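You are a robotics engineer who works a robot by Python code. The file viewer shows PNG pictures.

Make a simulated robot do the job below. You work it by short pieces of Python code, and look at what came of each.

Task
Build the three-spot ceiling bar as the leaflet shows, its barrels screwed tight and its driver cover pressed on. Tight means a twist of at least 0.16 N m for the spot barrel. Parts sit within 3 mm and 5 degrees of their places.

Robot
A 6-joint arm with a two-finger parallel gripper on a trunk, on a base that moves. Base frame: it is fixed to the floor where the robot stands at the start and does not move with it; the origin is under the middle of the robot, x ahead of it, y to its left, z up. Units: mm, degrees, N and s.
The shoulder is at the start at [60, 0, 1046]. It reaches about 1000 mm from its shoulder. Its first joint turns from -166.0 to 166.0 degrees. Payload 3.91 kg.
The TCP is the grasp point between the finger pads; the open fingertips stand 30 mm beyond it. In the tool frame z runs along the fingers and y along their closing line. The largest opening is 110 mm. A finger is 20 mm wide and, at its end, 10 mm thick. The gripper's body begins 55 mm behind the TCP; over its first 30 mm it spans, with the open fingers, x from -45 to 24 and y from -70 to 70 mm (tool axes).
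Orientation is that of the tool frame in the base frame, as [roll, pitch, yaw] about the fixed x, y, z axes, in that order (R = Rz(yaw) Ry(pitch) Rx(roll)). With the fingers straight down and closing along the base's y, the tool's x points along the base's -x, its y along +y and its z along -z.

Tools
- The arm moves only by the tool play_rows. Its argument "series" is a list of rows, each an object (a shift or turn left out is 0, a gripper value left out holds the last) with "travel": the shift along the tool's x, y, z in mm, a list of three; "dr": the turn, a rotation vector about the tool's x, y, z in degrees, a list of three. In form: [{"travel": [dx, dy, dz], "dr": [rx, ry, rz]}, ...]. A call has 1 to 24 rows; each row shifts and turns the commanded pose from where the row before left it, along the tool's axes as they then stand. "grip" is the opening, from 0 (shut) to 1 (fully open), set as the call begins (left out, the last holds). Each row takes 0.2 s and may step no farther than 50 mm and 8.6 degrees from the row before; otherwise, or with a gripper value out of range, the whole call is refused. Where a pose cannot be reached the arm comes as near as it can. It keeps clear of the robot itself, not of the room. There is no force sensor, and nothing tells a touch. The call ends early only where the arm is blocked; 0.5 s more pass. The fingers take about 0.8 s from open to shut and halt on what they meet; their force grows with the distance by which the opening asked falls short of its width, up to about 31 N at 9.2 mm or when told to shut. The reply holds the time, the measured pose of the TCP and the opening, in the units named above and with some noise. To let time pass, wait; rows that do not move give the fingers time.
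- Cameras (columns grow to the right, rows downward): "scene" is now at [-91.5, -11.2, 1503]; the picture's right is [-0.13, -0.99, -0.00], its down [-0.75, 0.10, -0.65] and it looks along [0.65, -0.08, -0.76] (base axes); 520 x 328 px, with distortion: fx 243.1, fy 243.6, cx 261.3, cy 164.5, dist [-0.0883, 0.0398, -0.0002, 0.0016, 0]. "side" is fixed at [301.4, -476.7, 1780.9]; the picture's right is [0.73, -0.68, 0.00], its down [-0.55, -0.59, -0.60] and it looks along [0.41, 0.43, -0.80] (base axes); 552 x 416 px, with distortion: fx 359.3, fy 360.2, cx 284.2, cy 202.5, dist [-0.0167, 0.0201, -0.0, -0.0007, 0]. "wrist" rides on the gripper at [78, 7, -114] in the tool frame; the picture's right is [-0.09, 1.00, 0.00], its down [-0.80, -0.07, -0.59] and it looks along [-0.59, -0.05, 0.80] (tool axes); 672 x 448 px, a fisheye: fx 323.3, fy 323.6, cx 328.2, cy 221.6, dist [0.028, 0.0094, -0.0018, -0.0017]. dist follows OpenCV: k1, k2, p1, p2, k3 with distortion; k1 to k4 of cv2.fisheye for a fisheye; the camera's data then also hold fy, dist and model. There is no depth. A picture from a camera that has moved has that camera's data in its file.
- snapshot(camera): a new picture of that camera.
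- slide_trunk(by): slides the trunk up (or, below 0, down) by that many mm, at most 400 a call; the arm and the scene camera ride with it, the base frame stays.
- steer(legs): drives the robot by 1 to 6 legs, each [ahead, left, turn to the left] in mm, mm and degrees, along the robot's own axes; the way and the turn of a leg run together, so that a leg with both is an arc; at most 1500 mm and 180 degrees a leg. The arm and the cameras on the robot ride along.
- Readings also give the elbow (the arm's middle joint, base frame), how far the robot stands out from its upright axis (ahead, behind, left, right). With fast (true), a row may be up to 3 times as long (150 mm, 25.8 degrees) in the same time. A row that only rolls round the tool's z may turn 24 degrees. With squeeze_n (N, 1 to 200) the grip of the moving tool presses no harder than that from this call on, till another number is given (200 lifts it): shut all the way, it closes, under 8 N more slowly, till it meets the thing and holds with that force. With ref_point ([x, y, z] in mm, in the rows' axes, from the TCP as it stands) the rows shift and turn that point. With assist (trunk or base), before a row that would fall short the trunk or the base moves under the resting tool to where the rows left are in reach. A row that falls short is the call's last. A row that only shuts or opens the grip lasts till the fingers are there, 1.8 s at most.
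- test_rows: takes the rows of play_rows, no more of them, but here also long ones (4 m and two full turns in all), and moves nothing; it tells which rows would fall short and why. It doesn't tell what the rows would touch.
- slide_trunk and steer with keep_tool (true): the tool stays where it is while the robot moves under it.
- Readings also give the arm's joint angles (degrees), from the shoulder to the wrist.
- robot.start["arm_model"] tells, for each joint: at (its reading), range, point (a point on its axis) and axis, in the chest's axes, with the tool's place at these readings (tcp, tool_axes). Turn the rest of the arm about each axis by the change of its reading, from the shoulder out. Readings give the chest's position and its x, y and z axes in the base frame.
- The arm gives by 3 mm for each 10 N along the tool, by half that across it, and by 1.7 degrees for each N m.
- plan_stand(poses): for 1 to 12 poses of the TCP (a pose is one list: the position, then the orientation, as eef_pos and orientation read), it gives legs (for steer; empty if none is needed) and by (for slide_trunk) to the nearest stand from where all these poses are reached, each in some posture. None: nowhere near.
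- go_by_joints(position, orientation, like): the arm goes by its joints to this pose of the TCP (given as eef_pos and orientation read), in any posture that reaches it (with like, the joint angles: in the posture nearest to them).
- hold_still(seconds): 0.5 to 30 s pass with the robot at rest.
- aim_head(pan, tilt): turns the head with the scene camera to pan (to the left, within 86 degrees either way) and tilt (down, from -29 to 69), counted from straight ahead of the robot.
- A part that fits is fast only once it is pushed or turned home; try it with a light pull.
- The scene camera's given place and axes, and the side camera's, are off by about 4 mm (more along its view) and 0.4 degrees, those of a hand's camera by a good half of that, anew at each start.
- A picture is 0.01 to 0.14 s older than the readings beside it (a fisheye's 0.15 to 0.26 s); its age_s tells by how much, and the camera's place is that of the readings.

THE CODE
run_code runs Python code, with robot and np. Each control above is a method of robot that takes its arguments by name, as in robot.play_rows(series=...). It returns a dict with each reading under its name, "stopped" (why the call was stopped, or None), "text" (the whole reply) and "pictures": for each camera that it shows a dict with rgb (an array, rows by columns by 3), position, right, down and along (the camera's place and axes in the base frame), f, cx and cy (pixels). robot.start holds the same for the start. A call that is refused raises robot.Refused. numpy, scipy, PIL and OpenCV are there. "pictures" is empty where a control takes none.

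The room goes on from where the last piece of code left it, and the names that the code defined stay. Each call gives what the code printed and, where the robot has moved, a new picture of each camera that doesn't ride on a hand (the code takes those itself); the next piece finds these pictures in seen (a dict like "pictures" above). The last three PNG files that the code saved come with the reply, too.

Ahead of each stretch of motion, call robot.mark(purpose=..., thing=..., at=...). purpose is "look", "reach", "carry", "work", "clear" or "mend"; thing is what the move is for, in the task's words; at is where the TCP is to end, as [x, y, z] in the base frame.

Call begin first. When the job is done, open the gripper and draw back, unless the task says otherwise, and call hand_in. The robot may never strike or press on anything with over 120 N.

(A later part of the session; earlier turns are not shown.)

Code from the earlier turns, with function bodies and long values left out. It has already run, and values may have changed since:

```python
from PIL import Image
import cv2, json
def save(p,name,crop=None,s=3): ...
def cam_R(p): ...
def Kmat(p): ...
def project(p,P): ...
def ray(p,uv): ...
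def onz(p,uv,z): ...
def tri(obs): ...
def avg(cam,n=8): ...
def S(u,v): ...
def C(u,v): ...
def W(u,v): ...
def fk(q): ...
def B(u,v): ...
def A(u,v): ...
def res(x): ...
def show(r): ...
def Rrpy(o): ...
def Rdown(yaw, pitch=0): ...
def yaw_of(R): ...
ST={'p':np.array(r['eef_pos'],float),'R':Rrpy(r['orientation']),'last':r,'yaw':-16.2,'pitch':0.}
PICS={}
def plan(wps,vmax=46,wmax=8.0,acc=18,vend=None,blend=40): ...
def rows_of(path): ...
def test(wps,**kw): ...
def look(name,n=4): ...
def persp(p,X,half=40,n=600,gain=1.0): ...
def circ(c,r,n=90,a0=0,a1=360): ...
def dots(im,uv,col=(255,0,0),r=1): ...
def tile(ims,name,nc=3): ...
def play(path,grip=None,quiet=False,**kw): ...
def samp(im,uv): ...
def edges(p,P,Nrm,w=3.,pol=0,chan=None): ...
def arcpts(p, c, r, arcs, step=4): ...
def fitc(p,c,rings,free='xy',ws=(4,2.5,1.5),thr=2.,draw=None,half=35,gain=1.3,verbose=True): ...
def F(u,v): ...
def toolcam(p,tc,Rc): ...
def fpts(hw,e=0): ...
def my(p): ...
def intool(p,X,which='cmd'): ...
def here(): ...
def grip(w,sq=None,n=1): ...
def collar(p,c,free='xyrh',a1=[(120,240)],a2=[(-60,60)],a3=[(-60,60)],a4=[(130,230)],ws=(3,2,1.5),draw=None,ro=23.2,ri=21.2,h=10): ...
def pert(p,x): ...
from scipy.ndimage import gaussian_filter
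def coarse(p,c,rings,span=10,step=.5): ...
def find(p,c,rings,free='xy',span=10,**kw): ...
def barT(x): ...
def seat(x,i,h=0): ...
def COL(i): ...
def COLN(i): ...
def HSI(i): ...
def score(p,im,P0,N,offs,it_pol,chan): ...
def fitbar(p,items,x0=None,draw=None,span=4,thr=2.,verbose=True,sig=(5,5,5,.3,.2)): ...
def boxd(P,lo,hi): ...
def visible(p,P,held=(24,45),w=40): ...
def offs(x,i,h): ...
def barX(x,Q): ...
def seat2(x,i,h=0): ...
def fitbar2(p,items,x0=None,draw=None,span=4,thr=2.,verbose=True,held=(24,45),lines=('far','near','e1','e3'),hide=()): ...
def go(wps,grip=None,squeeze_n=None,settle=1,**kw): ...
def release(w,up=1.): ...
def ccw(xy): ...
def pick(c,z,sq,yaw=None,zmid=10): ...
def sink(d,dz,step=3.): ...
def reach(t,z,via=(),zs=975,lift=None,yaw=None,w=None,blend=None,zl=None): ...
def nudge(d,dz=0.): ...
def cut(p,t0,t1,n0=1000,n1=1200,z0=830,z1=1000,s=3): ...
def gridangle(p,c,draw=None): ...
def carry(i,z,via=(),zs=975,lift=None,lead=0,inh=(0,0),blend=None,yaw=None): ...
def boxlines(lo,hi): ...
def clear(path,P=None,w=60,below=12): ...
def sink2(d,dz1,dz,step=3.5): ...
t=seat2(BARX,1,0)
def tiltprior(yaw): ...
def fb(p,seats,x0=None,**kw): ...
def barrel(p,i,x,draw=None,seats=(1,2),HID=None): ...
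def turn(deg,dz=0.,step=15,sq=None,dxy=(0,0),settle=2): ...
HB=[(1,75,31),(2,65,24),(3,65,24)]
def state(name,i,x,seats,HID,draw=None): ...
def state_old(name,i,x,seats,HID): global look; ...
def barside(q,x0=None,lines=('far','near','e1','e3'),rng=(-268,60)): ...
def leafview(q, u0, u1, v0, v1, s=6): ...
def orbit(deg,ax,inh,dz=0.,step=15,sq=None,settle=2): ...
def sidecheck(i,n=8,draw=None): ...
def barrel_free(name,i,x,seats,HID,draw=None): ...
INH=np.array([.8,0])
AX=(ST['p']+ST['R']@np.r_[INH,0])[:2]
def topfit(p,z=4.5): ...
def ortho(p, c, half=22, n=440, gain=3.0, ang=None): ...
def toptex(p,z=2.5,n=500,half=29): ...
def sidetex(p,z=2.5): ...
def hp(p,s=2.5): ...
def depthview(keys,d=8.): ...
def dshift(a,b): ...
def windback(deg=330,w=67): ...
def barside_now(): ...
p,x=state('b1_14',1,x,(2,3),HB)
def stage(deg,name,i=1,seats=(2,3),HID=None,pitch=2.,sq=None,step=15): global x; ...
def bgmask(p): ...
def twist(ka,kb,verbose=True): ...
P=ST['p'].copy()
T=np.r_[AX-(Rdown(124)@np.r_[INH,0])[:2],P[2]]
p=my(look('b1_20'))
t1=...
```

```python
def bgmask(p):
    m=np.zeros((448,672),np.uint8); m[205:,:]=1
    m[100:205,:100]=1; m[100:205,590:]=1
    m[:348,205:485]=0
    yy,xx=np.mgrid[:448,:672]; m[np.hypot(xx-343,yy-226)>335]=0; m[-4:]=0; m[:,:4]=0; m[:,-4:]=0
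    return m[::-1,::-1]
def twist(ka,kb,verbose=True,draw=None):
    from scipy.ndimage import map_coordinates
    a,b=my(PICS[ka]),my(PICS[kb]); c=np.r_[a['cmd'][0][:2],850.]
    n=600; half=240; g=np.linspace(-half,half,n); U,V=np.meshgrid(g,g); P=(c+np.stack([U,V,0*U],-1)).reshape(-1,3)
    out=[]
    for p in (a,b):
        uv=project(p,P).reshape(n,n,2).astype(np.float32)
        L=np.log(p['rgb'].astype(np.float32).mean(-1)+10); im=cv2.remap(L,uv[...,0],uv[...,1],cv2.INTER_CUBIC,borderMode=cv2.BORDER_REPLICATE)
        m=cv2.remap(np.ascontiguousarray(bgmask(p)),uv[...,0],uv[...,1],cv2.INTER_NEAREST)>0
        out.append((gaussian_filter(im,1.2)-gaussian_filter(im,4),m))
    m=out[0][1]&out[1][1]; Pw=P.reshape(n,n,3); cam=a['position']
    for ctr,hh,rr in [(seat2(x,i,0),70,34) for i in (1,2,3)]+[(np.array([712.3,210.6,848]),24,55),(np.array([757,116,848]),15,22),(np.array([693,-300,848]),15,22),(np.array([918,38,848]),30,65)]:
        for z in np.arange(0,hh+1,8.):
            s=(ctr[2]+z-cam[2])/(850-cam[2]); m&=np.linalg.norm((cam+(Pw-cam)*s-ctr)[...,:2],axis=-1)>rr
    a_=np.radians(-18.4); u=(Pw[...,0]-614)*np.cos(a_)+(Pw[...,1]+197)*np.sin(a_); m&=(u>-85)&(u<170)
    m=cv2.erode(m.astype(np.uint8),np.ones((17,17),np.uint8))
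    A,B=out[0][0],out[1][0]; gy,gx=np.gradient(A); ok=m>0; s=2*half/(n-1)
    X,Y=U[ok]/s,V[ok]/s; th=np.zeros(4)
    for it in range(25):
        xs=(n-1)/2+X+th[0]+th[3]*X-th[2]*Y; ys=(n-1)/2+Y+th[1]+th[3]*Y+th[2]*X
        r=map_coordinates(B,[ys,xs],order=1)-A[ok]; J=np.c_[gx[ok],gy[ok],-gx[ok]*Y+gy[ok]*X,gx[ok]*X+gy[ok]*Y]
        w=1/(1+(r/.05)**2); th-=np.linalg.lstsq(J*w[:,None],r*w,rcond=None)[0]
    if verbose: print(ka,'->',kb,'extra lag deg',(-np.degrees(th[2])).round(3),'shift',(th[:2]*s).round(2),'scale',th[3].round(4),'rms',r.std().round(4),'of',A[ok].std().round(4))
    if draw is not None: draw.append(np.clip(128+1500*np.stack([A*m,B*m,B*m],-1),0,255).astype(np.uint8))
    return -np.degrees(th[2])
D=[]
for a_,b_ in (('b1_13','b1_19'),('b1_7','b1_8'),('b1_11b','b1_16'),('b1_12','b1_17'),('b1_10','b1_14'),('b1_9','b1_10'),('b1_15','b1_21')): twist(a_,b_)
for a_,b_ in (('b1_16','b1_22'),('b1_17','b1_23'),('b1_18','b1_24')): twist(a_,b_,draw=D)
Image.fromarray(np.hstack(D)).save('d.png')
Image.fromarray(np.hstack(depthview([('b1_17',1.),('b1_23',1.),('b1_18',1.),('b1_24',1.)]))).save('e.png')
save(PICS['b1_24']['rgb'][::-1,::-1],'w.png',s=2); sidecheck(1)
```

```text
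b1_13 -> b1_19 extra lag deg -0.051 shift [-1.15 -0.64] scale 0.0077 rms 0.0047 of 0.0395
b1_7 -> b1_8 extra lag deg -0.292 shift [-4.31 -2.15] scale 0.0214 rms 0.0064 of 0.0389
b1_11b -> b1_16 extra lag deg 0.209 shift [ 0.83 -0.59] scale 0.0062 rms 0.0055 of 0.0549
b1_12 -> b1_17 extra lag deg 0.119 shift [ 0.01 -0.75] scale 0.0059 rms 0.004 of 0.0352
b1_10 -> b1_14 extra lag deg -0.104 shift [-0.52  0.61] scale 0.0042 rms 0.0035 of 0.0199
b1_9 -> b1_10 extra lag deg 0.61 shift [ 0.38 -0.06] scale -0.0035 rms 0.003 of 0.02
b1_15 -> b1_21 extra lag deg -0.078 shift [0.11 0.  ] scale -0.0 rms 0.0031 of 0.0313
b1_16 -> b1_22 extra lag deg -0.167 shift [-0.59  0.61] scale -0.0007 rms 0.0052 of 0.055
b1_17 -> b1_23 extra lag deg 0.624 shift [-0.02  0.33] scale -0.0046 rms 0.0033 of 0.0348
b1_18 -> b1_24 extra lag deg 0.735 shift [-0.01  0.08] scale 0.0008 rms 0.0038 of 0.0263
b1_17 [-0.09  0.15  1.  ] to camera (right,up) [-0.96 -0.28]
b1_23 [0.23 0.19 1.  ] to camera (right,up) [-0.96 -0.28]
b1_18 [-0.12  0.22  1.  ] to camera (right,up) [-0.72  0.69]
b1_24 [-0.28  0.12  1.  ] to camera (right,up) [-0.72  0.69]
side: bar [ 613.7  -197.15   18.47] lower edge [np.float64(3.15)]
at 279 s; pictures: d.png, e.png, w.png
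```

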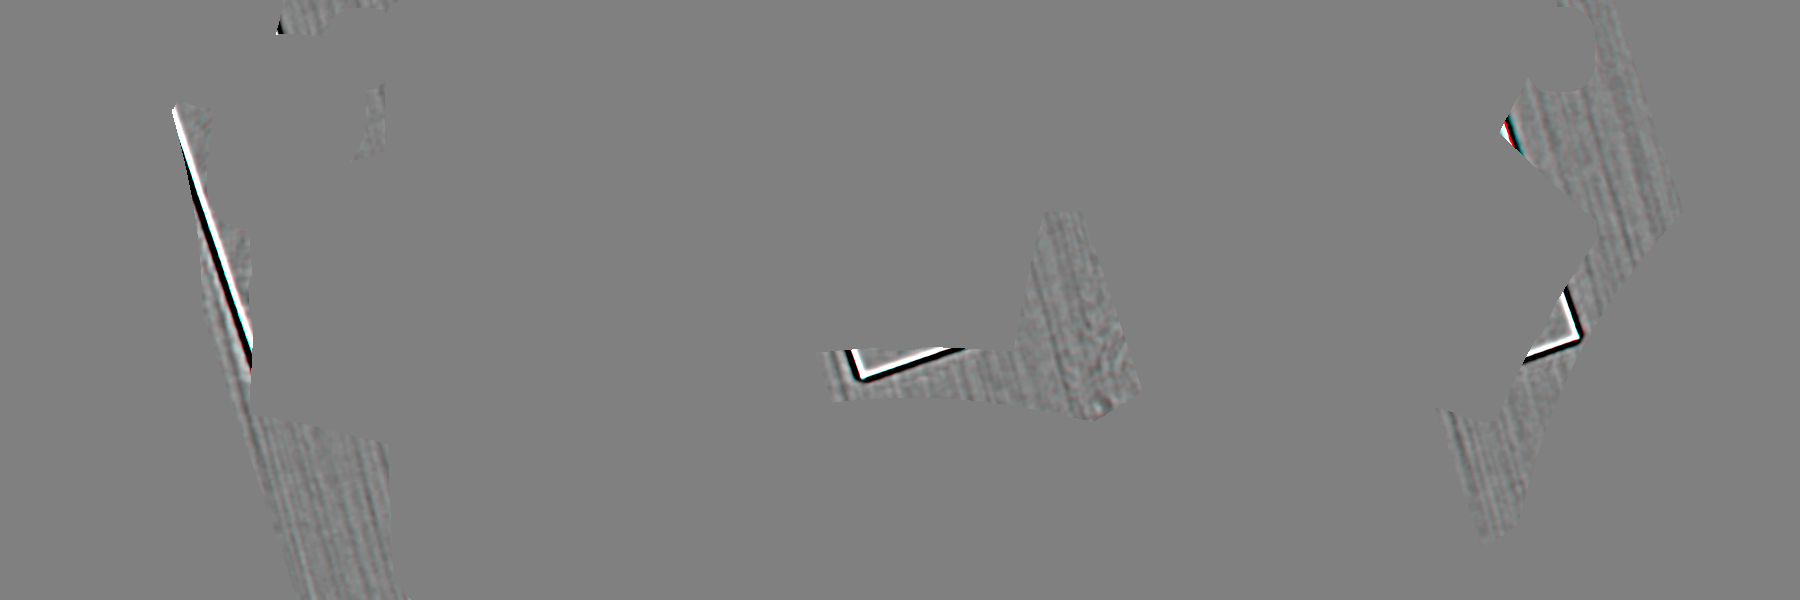

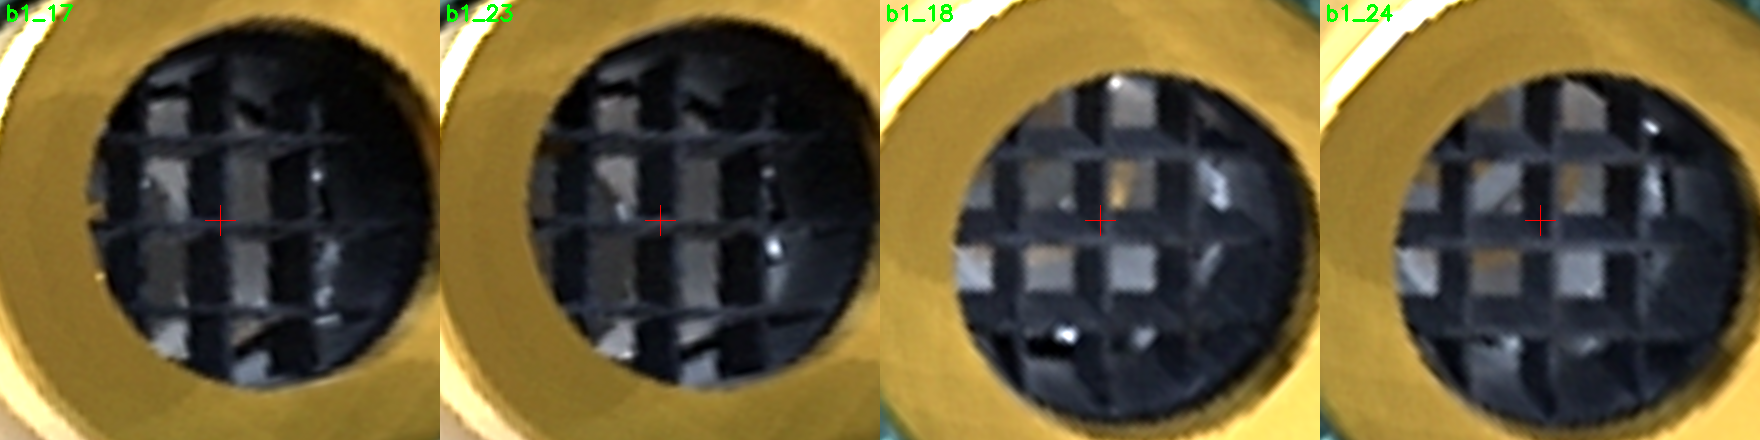

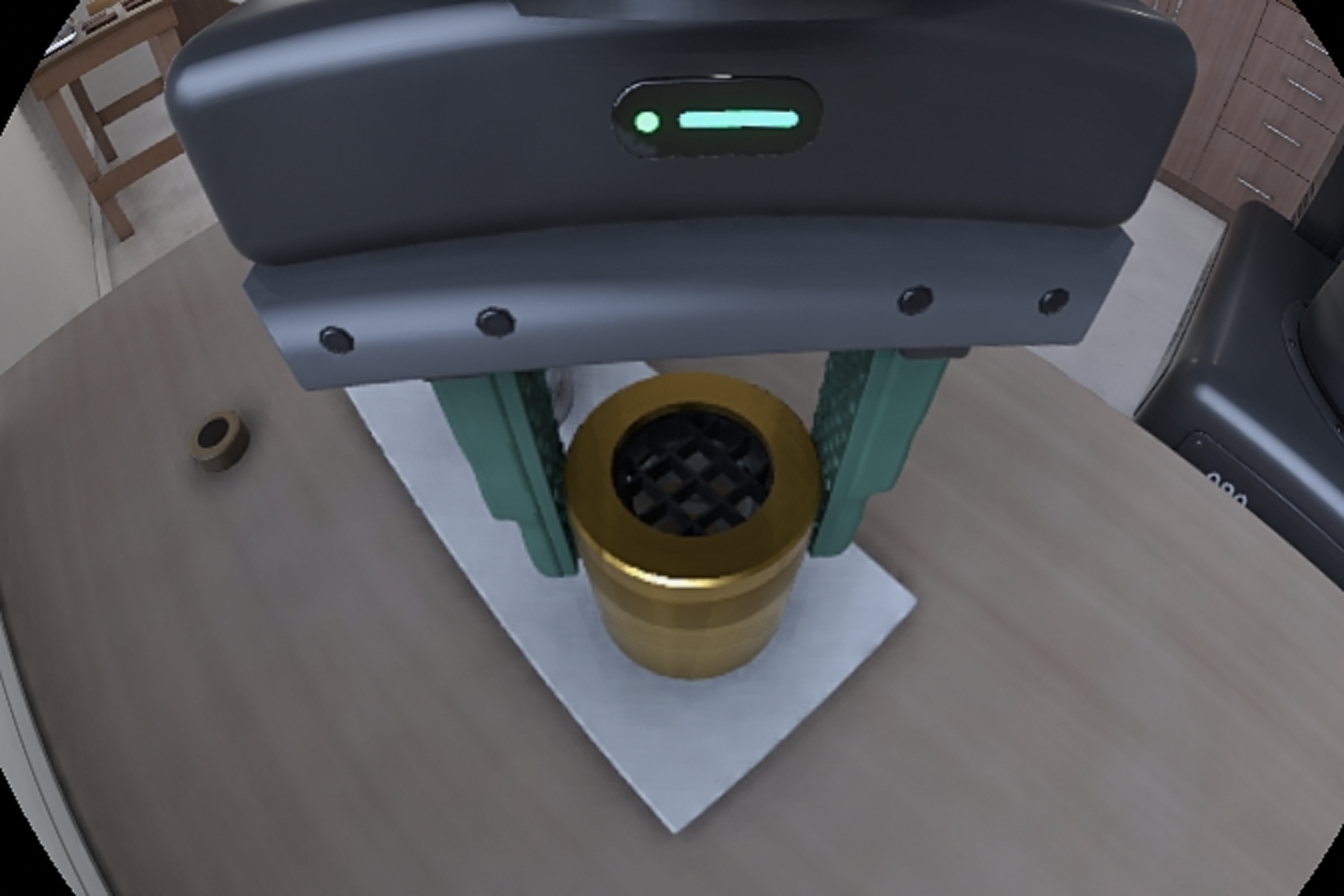

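```python
REF=np.array(barside_now()); print(REF)
P=ST['p'].copy(); tB=np.array([752,411.])
wp=[(P[0],P[1],985,-135,0),(tB[0],tB[1],985,-22,0),(tB[0],tB[1],952,-20,0)]
pa=plan(wp,blend=[30,35],vmax=49,wmax=8.3); print(len(pa),clear(pa))
print(test(wp) if False else '')
robot.mark(purpose='clear',thing='spot barrel 1',at=[P[0],P[1],985])
grip(74)
robot.mark(purpose='reach',thing='spot barrel 2',at=[752,411,916.5])
go(wp,blend=[30,35],settle=2)
p=my(look('bB_1')); D=[]
BR=[(0,27.6,[(100,260)],1,(-1,0,1)),(0,17.45,[(0,356)],0)]
c=find(p,[752,411,911.5],BR,'xy',draw=D); print(intool(p,c).round(2))
c2=fitc(p,c,BR+[(-64.5,27.7,[(-50,50)],1,(-1,0,1))],'xyz',ws=(3,2,1.5),draw=D,half=50); print(intool(p,c2).round(2))
tile(D,'d.png'); save(p['rgb'][::-1,::-1],'w.png',s=2)
```

```text
[ 613.69 -197.14   18.47]
18 (np.float64(166.1), 'fing', array([ 645., -102.,  926.]))

t 280.0 n 1 cmd [ 645.2 -102.4  919.9 -146.     0. ] err [0.3 2.  2.1] [0.22 0.03 0.2 ] w 74.2 q [23.2, 33.8, 0.0, 105.0, 0.1, 41.1, 106.4] chest [321.7, 217.4, 1046.2] stop None
t 284.7 n 20 cmd [752. 411. 952. -20.   0.] err [-0.7  3.5  1.8] [ 0.06 -0.13  0.1 ] w 74.2 q [-54.5, 32.1, 0.0, 99.6, -0.1, 48.2, 58.3] chest [321.6, 221.2, 1046.1] stop None
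fit [752.41 409.05 911.5 ] r [27.6  17.45] dz [0. 0.] med 0.59 n 131
[-1.05 -1.7  40.5 ]
fit [753.52 408.53 909.33] r [27.6  17.45 27.7 ] dz [  0.    0.  -64.5] med 0.29 n 157
[-2.27 -1.8  42.67]
at 285 s; pictures: scene, side, d.png, w.png
```

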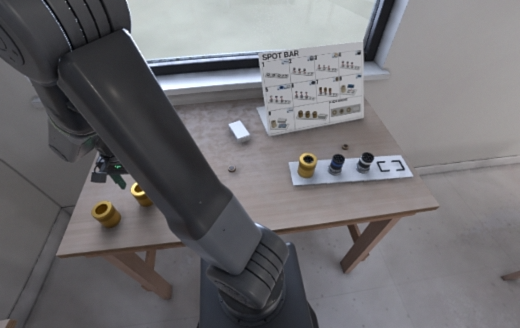

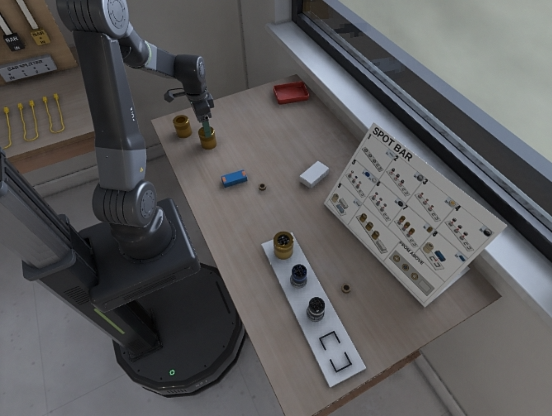

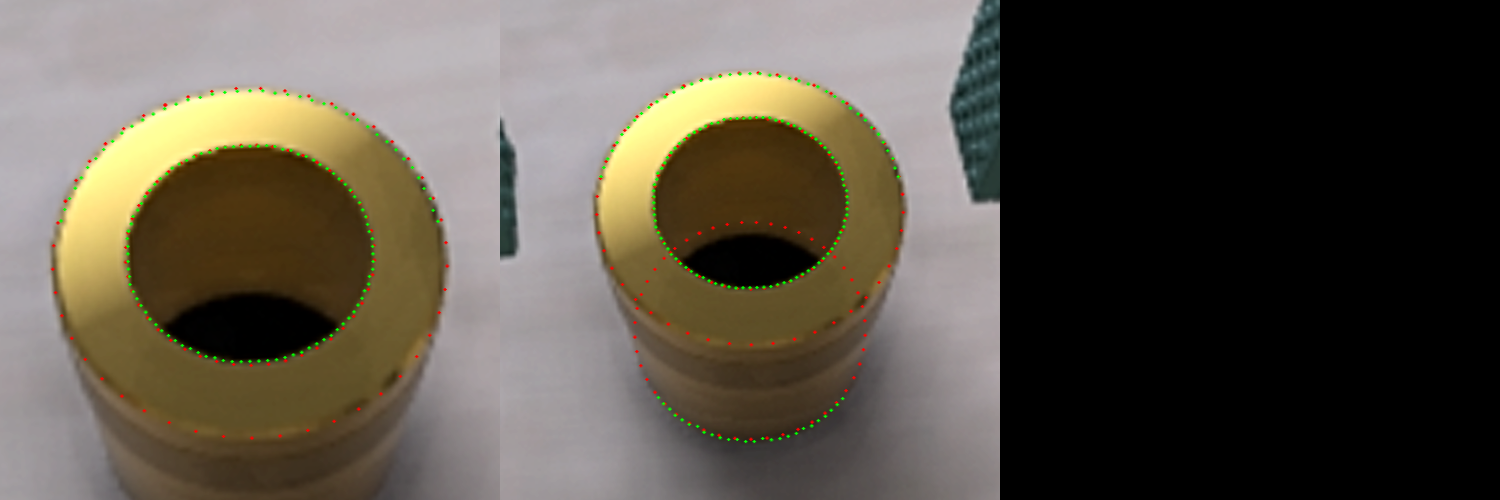

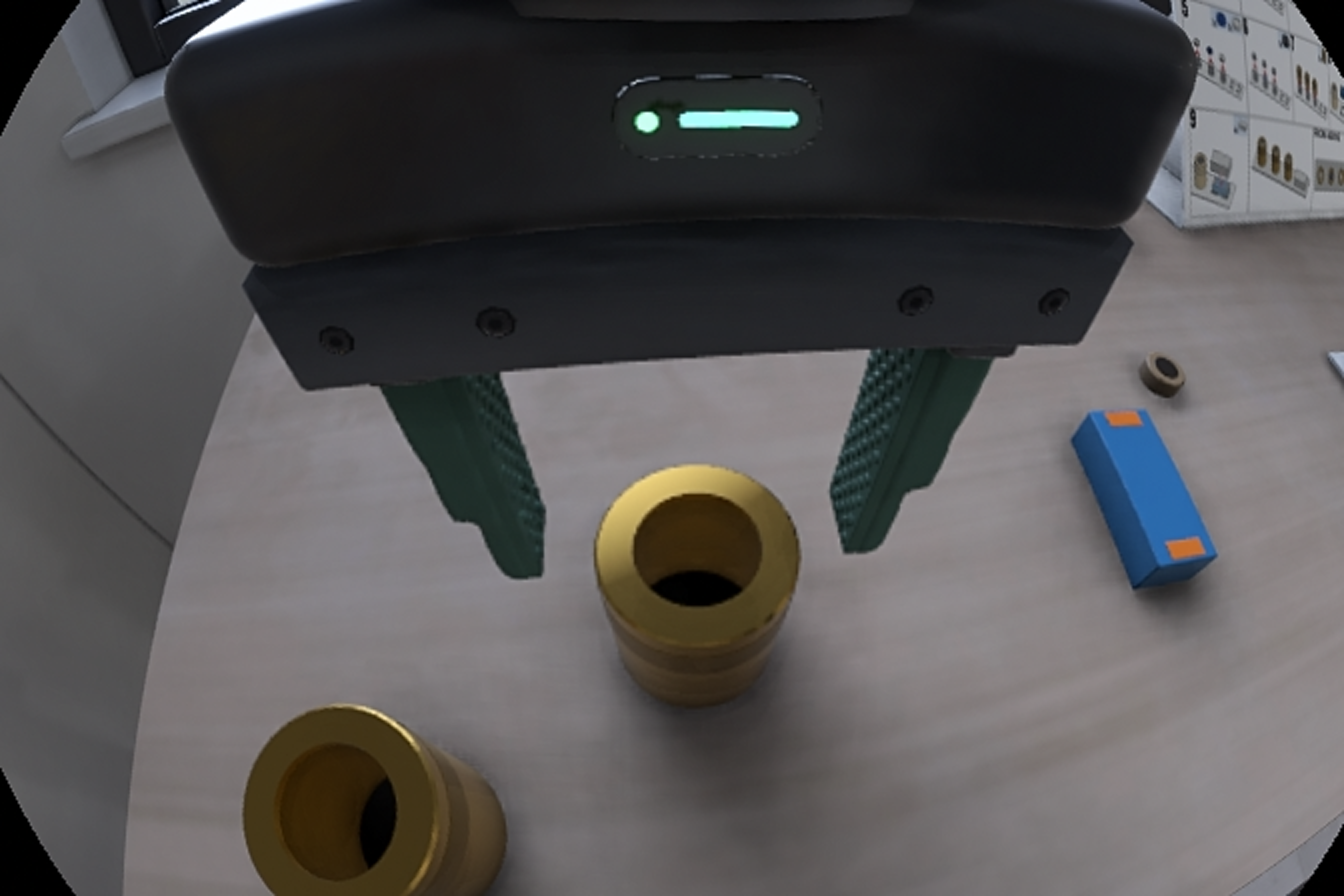

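```python
cA=find(p,[720,521,909.3],[(0,27.6,[(0,356)],0),(0,17.45,[(0,356)],0)],'xy'); 
go([(753.5,408.5,925,-20,0),(753.5,408.5,913.5,-20,0)],vend=5,blend=8,settle=2)
p=my(look('bB_2')); D=[]
c=fitc(p,[753.5,408.5,909.3],[(0,27.6,[(110,250)],1,(-1,0,1)),(0,17.45,[(0,356)],0),(-64.5,27.7,[(-50,50)],1,(-1,0,1))],'xyz',ws=(4,3,2,1.5),draw=D,half=55); print(intool(p,c).round(2))
tile(D,'d.png')
```

```text
fit [721.56 521.61 909.3 ] r [27.6  17.45] dz [0. 0.] med 0.29 n 149
t 286.1 n 6 cmd [753.5 408.5 913.5 -20.    0. ] err [-0.6  0.5  2.4] [ 0.06 -0.13  0.1 ] w 74.2 q [-53.9, 36.5, 0.0, 101.4, -0.1, 42.1, 57.7] chest [321.7, 221.2, 1046.1] stop None
fit [754.55 412.18 910.84] r [27.6  17.45 27.7 ] dz [  0.    0.  -64.5] med 0.22 n 152
[0.27 3.82 2.66]
at 286 s; pictures: scene, side, d.png
```

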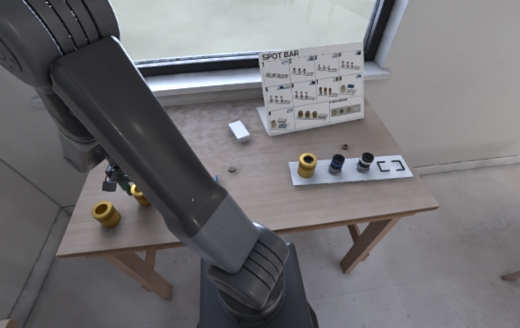

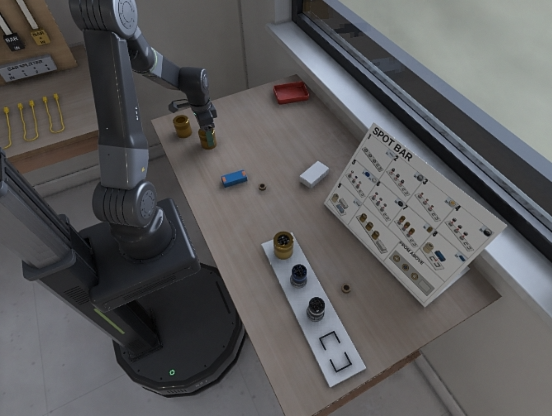

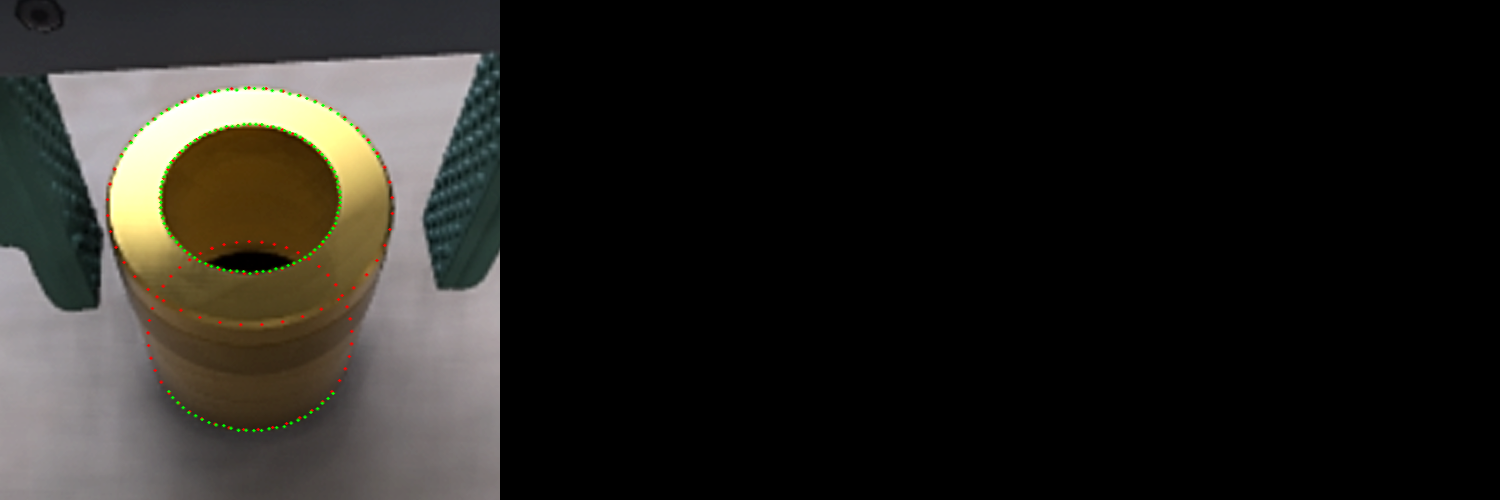

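```python
P=ST['p'].copy()
play([np.r_[P+np.r_[.7,2.3,0]*f,-20,0] for f in (.6,1,1)],grip=0,squeeze_n=12)
p=my(look('bB_3'))
RH=[(0,27.6,[(135,225)],1,(-1,0,1)),(0,17.45,[(0,356)],0),(-64.5,27.7,[(-50,50)],1,(-1,0,1))]
c=fitc(p,ST['p']+[0,0,-2.7],RH,'xyz',ws=(4,3,2,1.5)); inh=intool(p,c); print('in hand',inh.round(2),ST['last']['gripper_width'])
assert 54<ST['last']['gripper_width']<57.5
t=np.array([614.0,-196.8])
robot.mark(purpose='carry',thing='spot barrel 2',at=[614,-197,927])
P=ST['p'].copy()
wp=[(P[0],P[1],1012,-15,0),(t[0],t[1],1012,111,0),(t[0],t[1],990,113,0)]
pa=plan(wp,blend=[35,20],vmax=49,wmax=8.3,vend=10); print(len(pa),clear(pa))
go(wp,blend=[35,20],vend=10,settle=2)
p=my(look('b2_1')); save(p['rgb'][::-1,::-1],'w.png',s=2)
HB=[(1,68,31),(2,65,24),(3,65,24)]
D=[]
x=fb(p,(3,),x0=x,hide=HB,held=(31,70),draw='b.png')
c=fitc(p,ST['p']+[0,0,-2.7],RH,'xyz',ws=(4,3,2,1.5),draw=D,half=55); print('in hand',intool(p,c).round(2)); offs(x,2,c-[0,0,64.5]); tile(D,'d.png')
```

```text
t 287.2 n 3 cmd [754.2 410.8 913.5 -20.    0. ] err [-1.3 -0.3  2. ] [-0.32  0.01  0.1 ] w 62.0 q [-54.1, 36.7, 0.0, 100.9, -0.2, 42.5, 58.0] chest [321.7, 221.2, 1046.1] stop None
fit [753.65 412.2  910.13] r [27.6  17.45 27.7 ] dz [  0.    0.  -64.5] med 0.2 n 139
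in hand [1.   1.13 3.37] 62.0
Traceback (most recent call last):
  File "code119", line 7, in <module>
    assert 54<ST['last']['gripper_width']<57.5
           ^^^^^^^^^^^^^^^^^^^^^^^^^^^^^^^^^^^
AssertionError
at 288 s; pictures: scene, side
```

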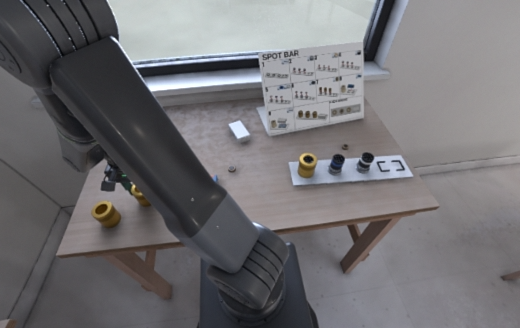

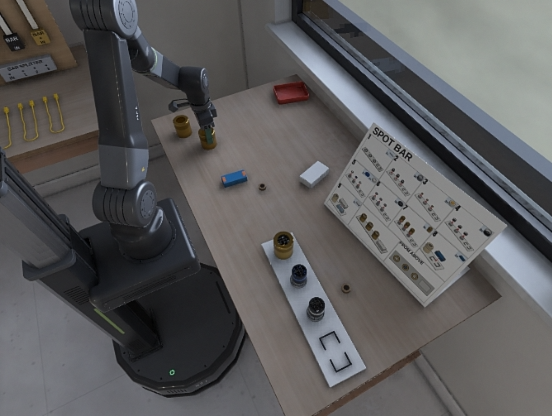

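```python
s_=robot.snapshot(camera='wrist'); print(s_['text'][:300])
p=my(look('bB_4'))
c=fitc(p,ST['p']+[0,0,-2.7],RH,'xyz',ws=(4,3,2,1.5)); inh=intool(p,c); print('in hand',inh.round(2))
w_=s_.get('gripper_width') or robot.hold_still(seconds=.5)['gripper_width']; print(w_)
assert 54<w_<57.5
t=np.array([614.0,-196.8])
robot.mark(purpose='carry',thing='spot barrel 2',at=[614,-197,927])
P=ST['p'].copy()
wp=[(P[0],P[1],1012,-15,0),(t[0],t[1],1012,111,0),(t[0],t[1],990,113,0)]
pa=plan(wp,blend=[35,20],vmax=49,wmax=8.3,vend=10); print(len(pa),clear(pa))
go(wp,blend=[35,20],vend=10,settle=2)
p=my(look('b2_1')); save(p['rgb'][::-1,::-1],'w.png',s=2)
HB=[(1,68,31),(2,65,24),(3,65,24)]
D=[]
x=fb(p,(3,),x0=x,hide=HB,held=(31,70),draw='b.png')
c=fitc(p,ST['p']+[0,0,-2.7],RH,'xyz',ws=(4,3,2,1.5),draw=D,half=55); print('in hand',intool(p,c).round(2)); offs(x,2,c-[0,0,64.5]); tile(D,'d.png')
```

```text
taken
fit [753.66 412.24 910.22] r [27.6  17.45 27.7 ] dz [  0.    0.  -64.5] med 0.2 n 139
in hand [1.   1.16 3.28]
53.9
Traceback (most recent call last):
  File "code120", line 6, in <module>
    assert 54<w_<57.5
           ^^^^^^^^^^
AssertionError
at 288 s; pictures: scene, side
```

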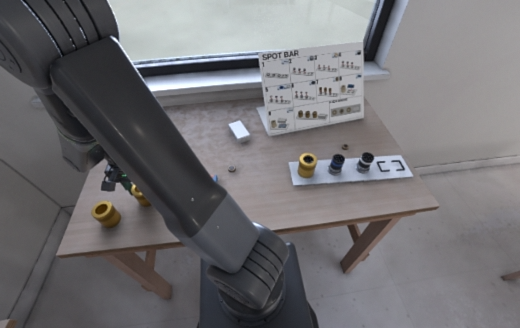

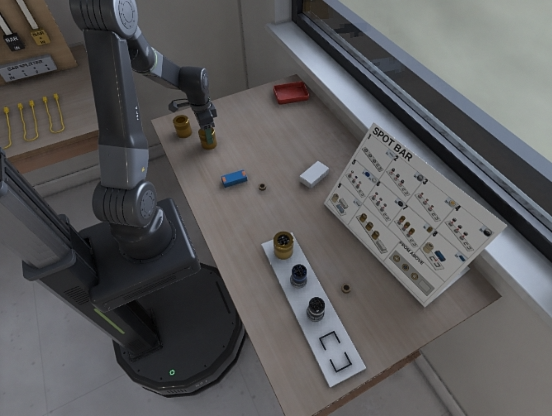

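```python
p=my(look('bB_5')); D=[]
c=fitc(p,ST['p']+[0,0,-2.7],RH,'xyz',ws=(4,3,2,1.5),draw=D,half=55); print('in hand',intool(p,c).round(2))
q=my(PICS['bC_2']); 
a=cv2.resize(p['rgb'][::-1,::-1][170:380,200:480],None,fx=3,fy=3,interpolation=cv2.INTER_CUBIC)
b=cv2.resize(PICS['b1_1']['rgb'][::-1,::-1][170:380,200:480],None,fx=3,fy=3,interpolation=cv2.INTER_CUBIC)
Image.fromarray(np.hstack([a,b])).save('w.png'); tile(D,'d.png')
q=my(PICS['b1_1']); c=fitc(q,q['cmd'][0]+[0,0,-2.7],RH,'xyz',ws=(4,3,2,1.5)); print('barrel 1 in hand',intool(q,c).round(2))
```

```text
fit [753.59 411.21 910.36] r [27.6  17.45 27.7 ] dz [  0.    0.  -64.5] med 0.2 n 139
in hand [0.71 0.17 3.14]
fit [ 645.29 -101.34  985.94] r [27.6  17.45 27.7 ] dz [  0.    0.  -64.5] med 0.33 n 116
barrel 1 in hand [-2.01 -0.28  6.06]
at 288 s; pictures: w.png, d.png
```

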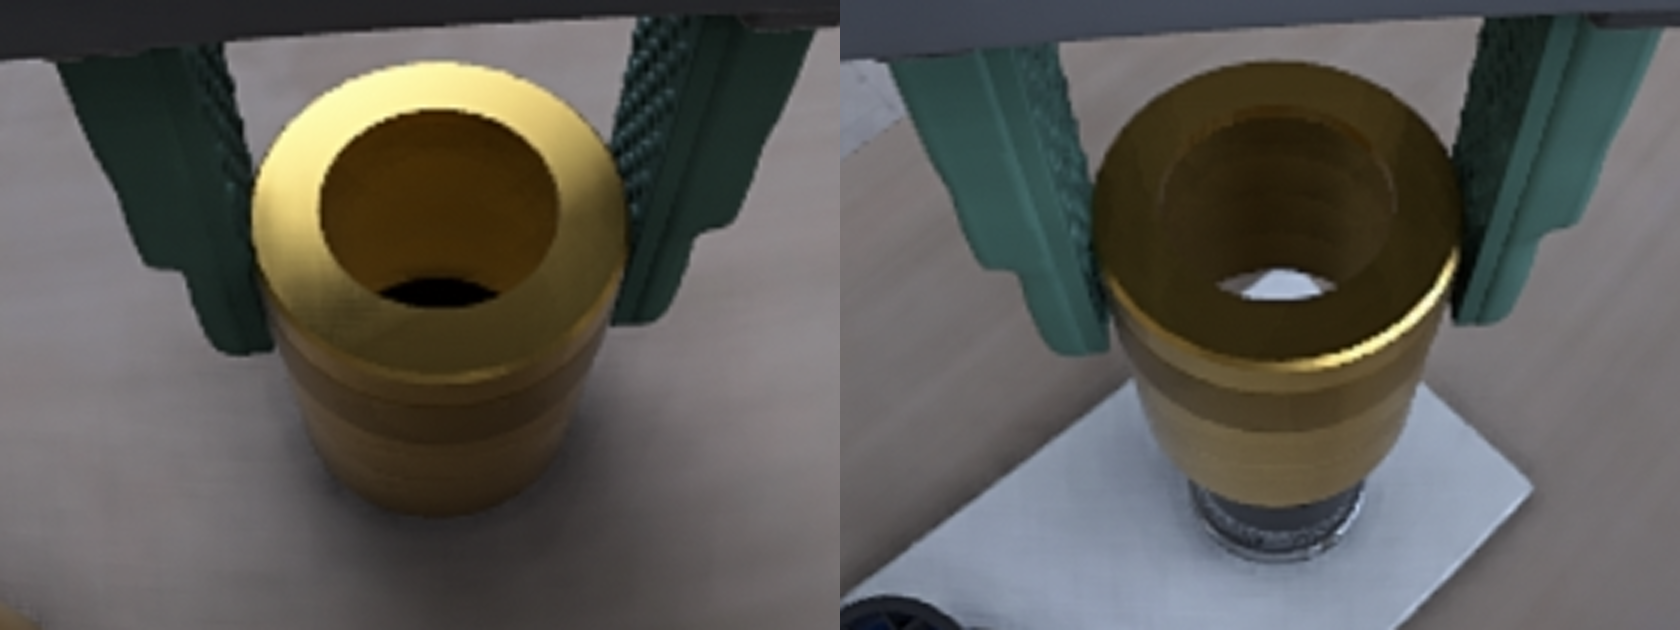

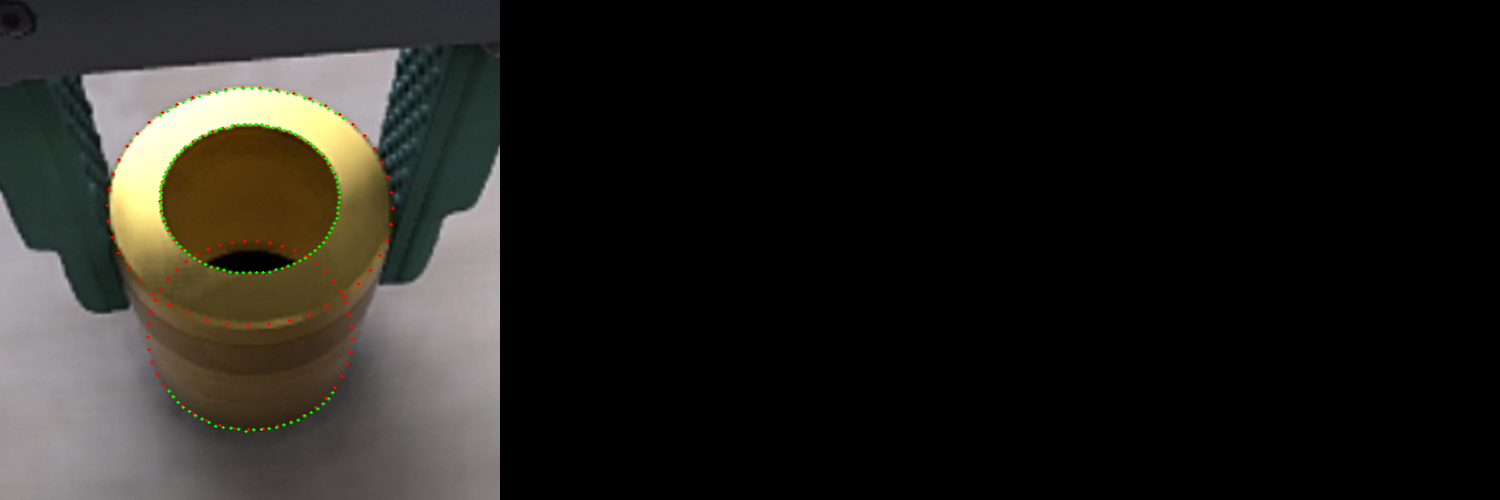

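```python
t=np.array([614.0,-196.8])-(Rdown(113)@np.r_[.7,.1,0])[:2]
robot.mark(purpose='carry',thing='spot barrel 2',at=[614,-197,927])
P=ST['p'].copy()
wp=[(P[0],P[1],1012,-15,0),(t[0],t[1],1012,111,0),(t[0],t[1],990,113,0)]
pa=plan(wp,blend=[35,20],vmax=49,wmax=8.3,vend=10); print(len(pa),clear(pa))
go(wp,blend=[35,20],vend=10,settle=2)
p=my(look('b2_1')); save(p['rgb'][::-1,::-1],'w.png',s=2)
HB=[(1,68,31),(2,65,24),(3,65,24)]
D=[]
x=fb(p,(2,3),x0=x,hide=[(1,68,31),(3,65,24)],held=(31,70),draw='b.png')
c=fitc(p,ST['p']+[0,0,-3.1],RH,'xyz',ws=(4,3,2,1.5),draw=D,half=55); print('in hand',intool(p,c).round(2)); offs(x,2,c-[0,0,64.5]); tile(D,'d.png')
```

```text
21 (np.float64(194.9), 'fing', array([ 655.,  -19., 1012.]))
t 293.5 n 23 cmd [ 613.8 -196.1  990.   113.     0. ] err [0.4 0.1 1.5] [ 0.13 -0.05 -0.1 ] w 53.9 q [35.1, 31.9, 0.0, 91.5, 0.1, 56.7, -164.4] chest [320.9, 218.4, 1046.7] stop None
bar [614.61, -194.28, 852.21, 18.76, -0.05, -0.45] res [((2, 0, 23.2), 0.13, 27), ((3, 0, 23.2), 0.1, 24), ('far', -0.0, 47), ('near', -0.01, 39)]
fit [ 614.36 -196.91  986.73] r [27.6  17.45 27.7 ] dz [  0.    0.  -64.5] med 0.35 n 106
in hand [ 0.94 -0.19  3.27]
offset [-0.25  2.86] height over bar 70.02
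at 293 s; pictures: scene, side, w.png, b.png, d.png
```

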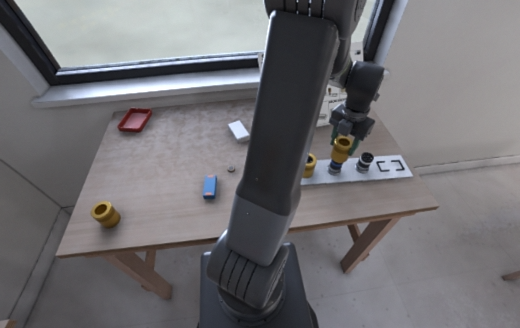

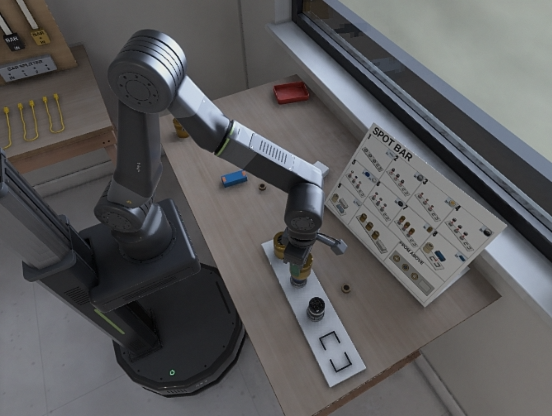

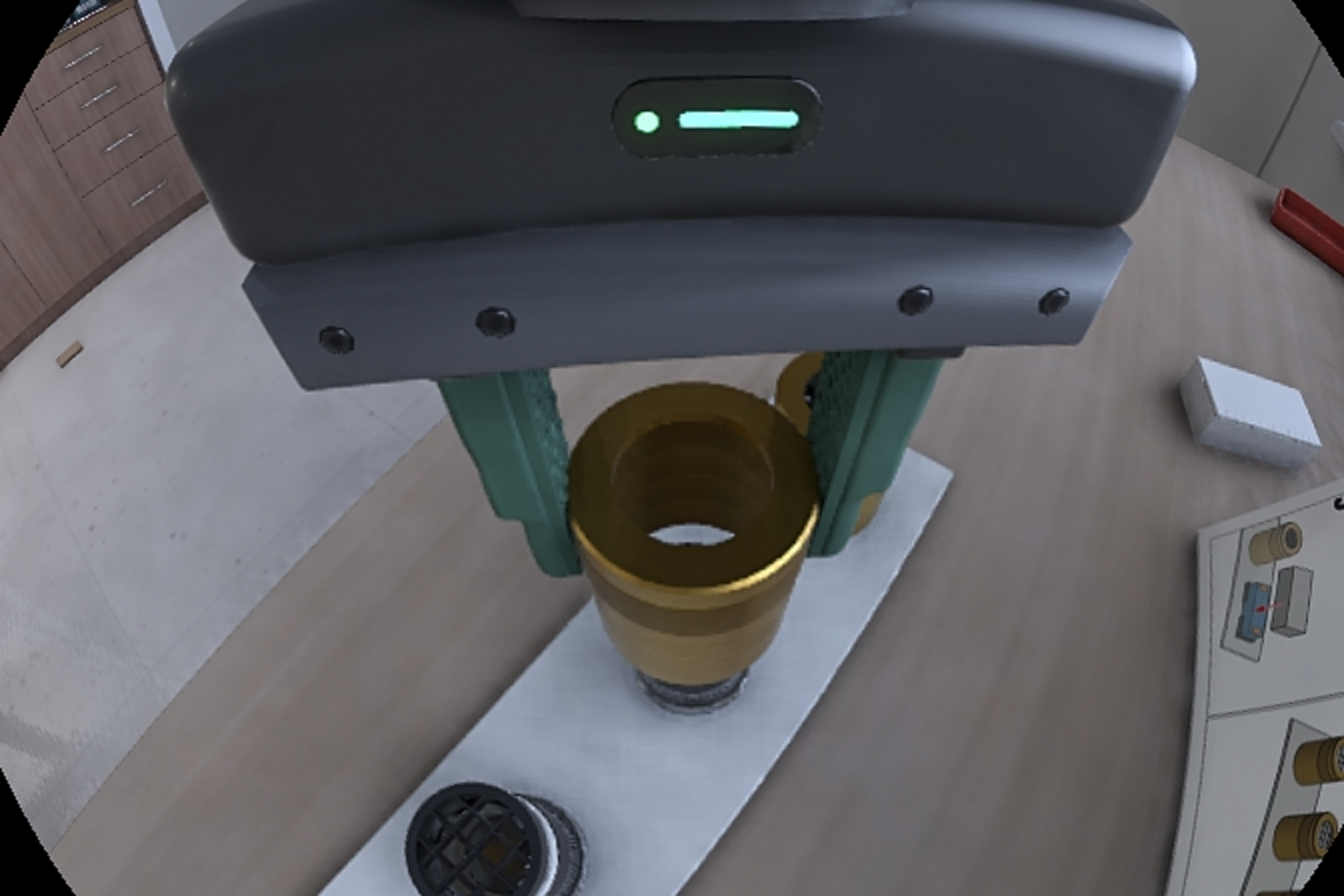

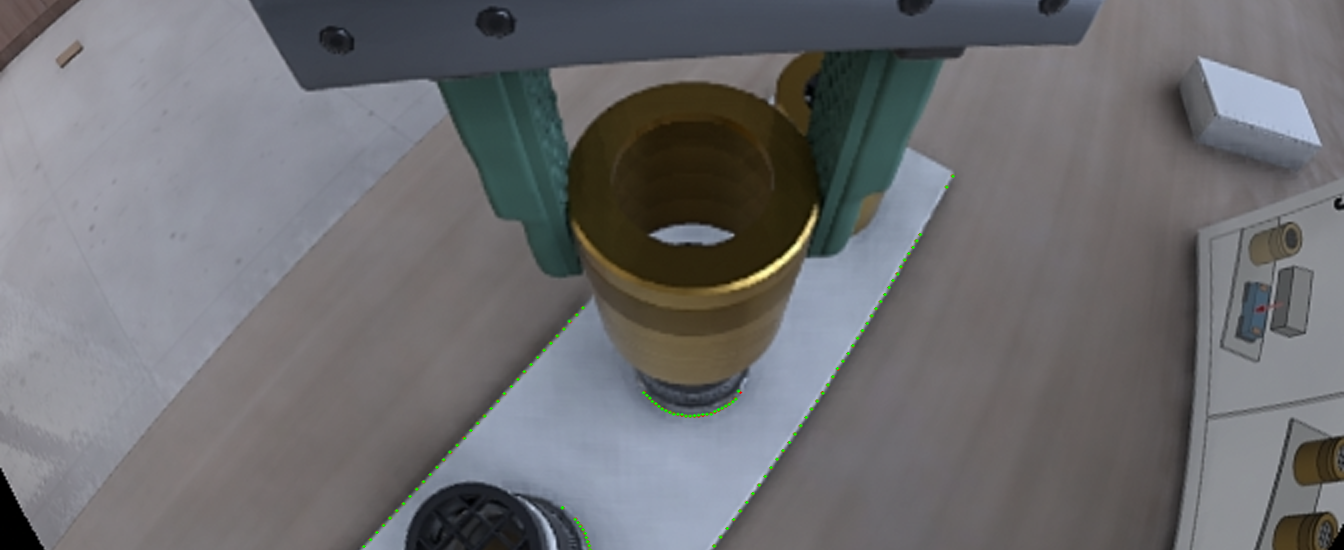

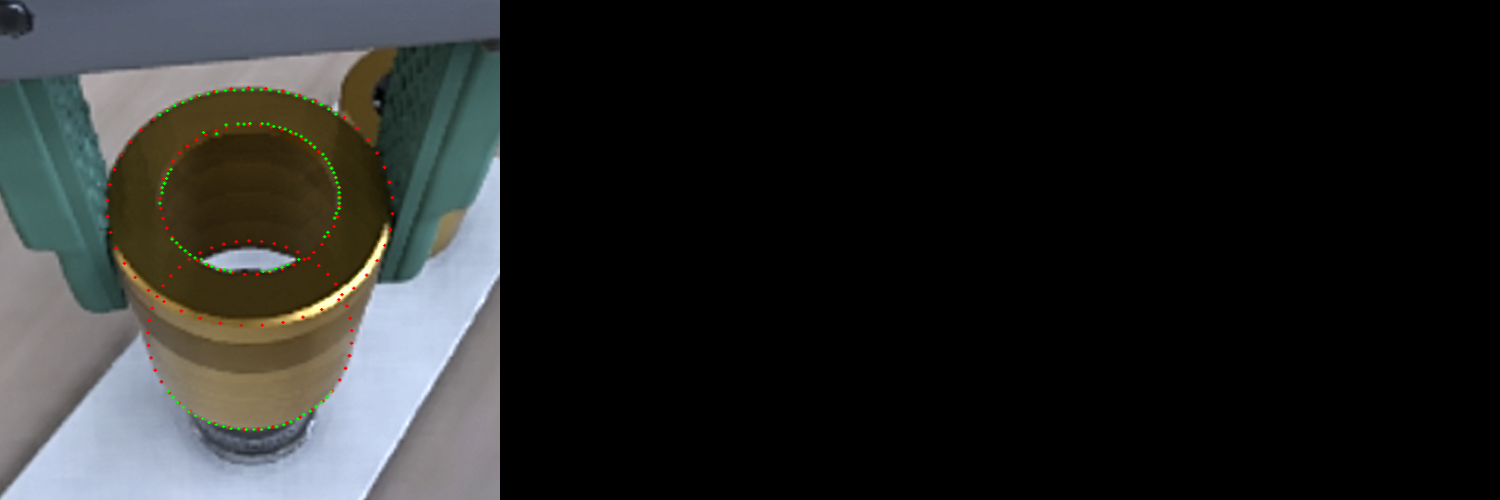

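```python
P=ST['p'].copy(); d=np.array([-.6,1.3])
pa=[np.r_[P[:2]+d*f,P[2]-z,113,0] for f,z in ((.7,1.5),(1,4),(1,9),(1,18),(1,29),(1,39),(1,46),(1,48),(1,48),(1,48))]
play(pa)
p=my(look('b2_2')); D=[]
x=fb(p,(3,),x0=x,hide=HB,held=(31,70),draw='b.png')
RH2=[(0,27.6,[(135,225)],1,(-1,0,1)),(0,17.45,[(-80,80)],0),(-64.5,27.7,[(-50,50)],1,(-1,0,1))]
c=fitc(p,ST['p']+ST['R']@[.9,0,3.2],RH2,'xy',ws=(3,2,1.5),draw=D,half=55); print('in hand',intool(p,c).round(2)); offs(x,2,c-[0,0,64.5]); tile(D,'d.png')
```

```text
t 295.5 n 10 cmd [ 613.2 -194.8  942.   113.     0. ] err [-0.1 -0.4  3.5] [ 0.13 -0.05 -0.1 ] w 53.9 q [35.1, 36.3, 0.0, 94.2, 0.1, 49.6, -164.4] chest [321.0, 218.3, 1046.7] stop None
bar [614.4, -195.47, 851.57, 18.79, -0.15, -0.42] res [((3, 0, 23.2), 0.04, 25), ('far', 0.0, 49), ('near', 0.01, 24)]
fit [ 613.64 -195.73  938.8 ] r [27.6  17.45 27.7 ] dz [  0.    0.  -64.5] med 0.3 n 83
in hand [ 1.01 -0.03  3.2 ]
offset [0.62 0.38] height over bar 22.73
at 296 s; pictures: scene, side, b.png, d.png
```

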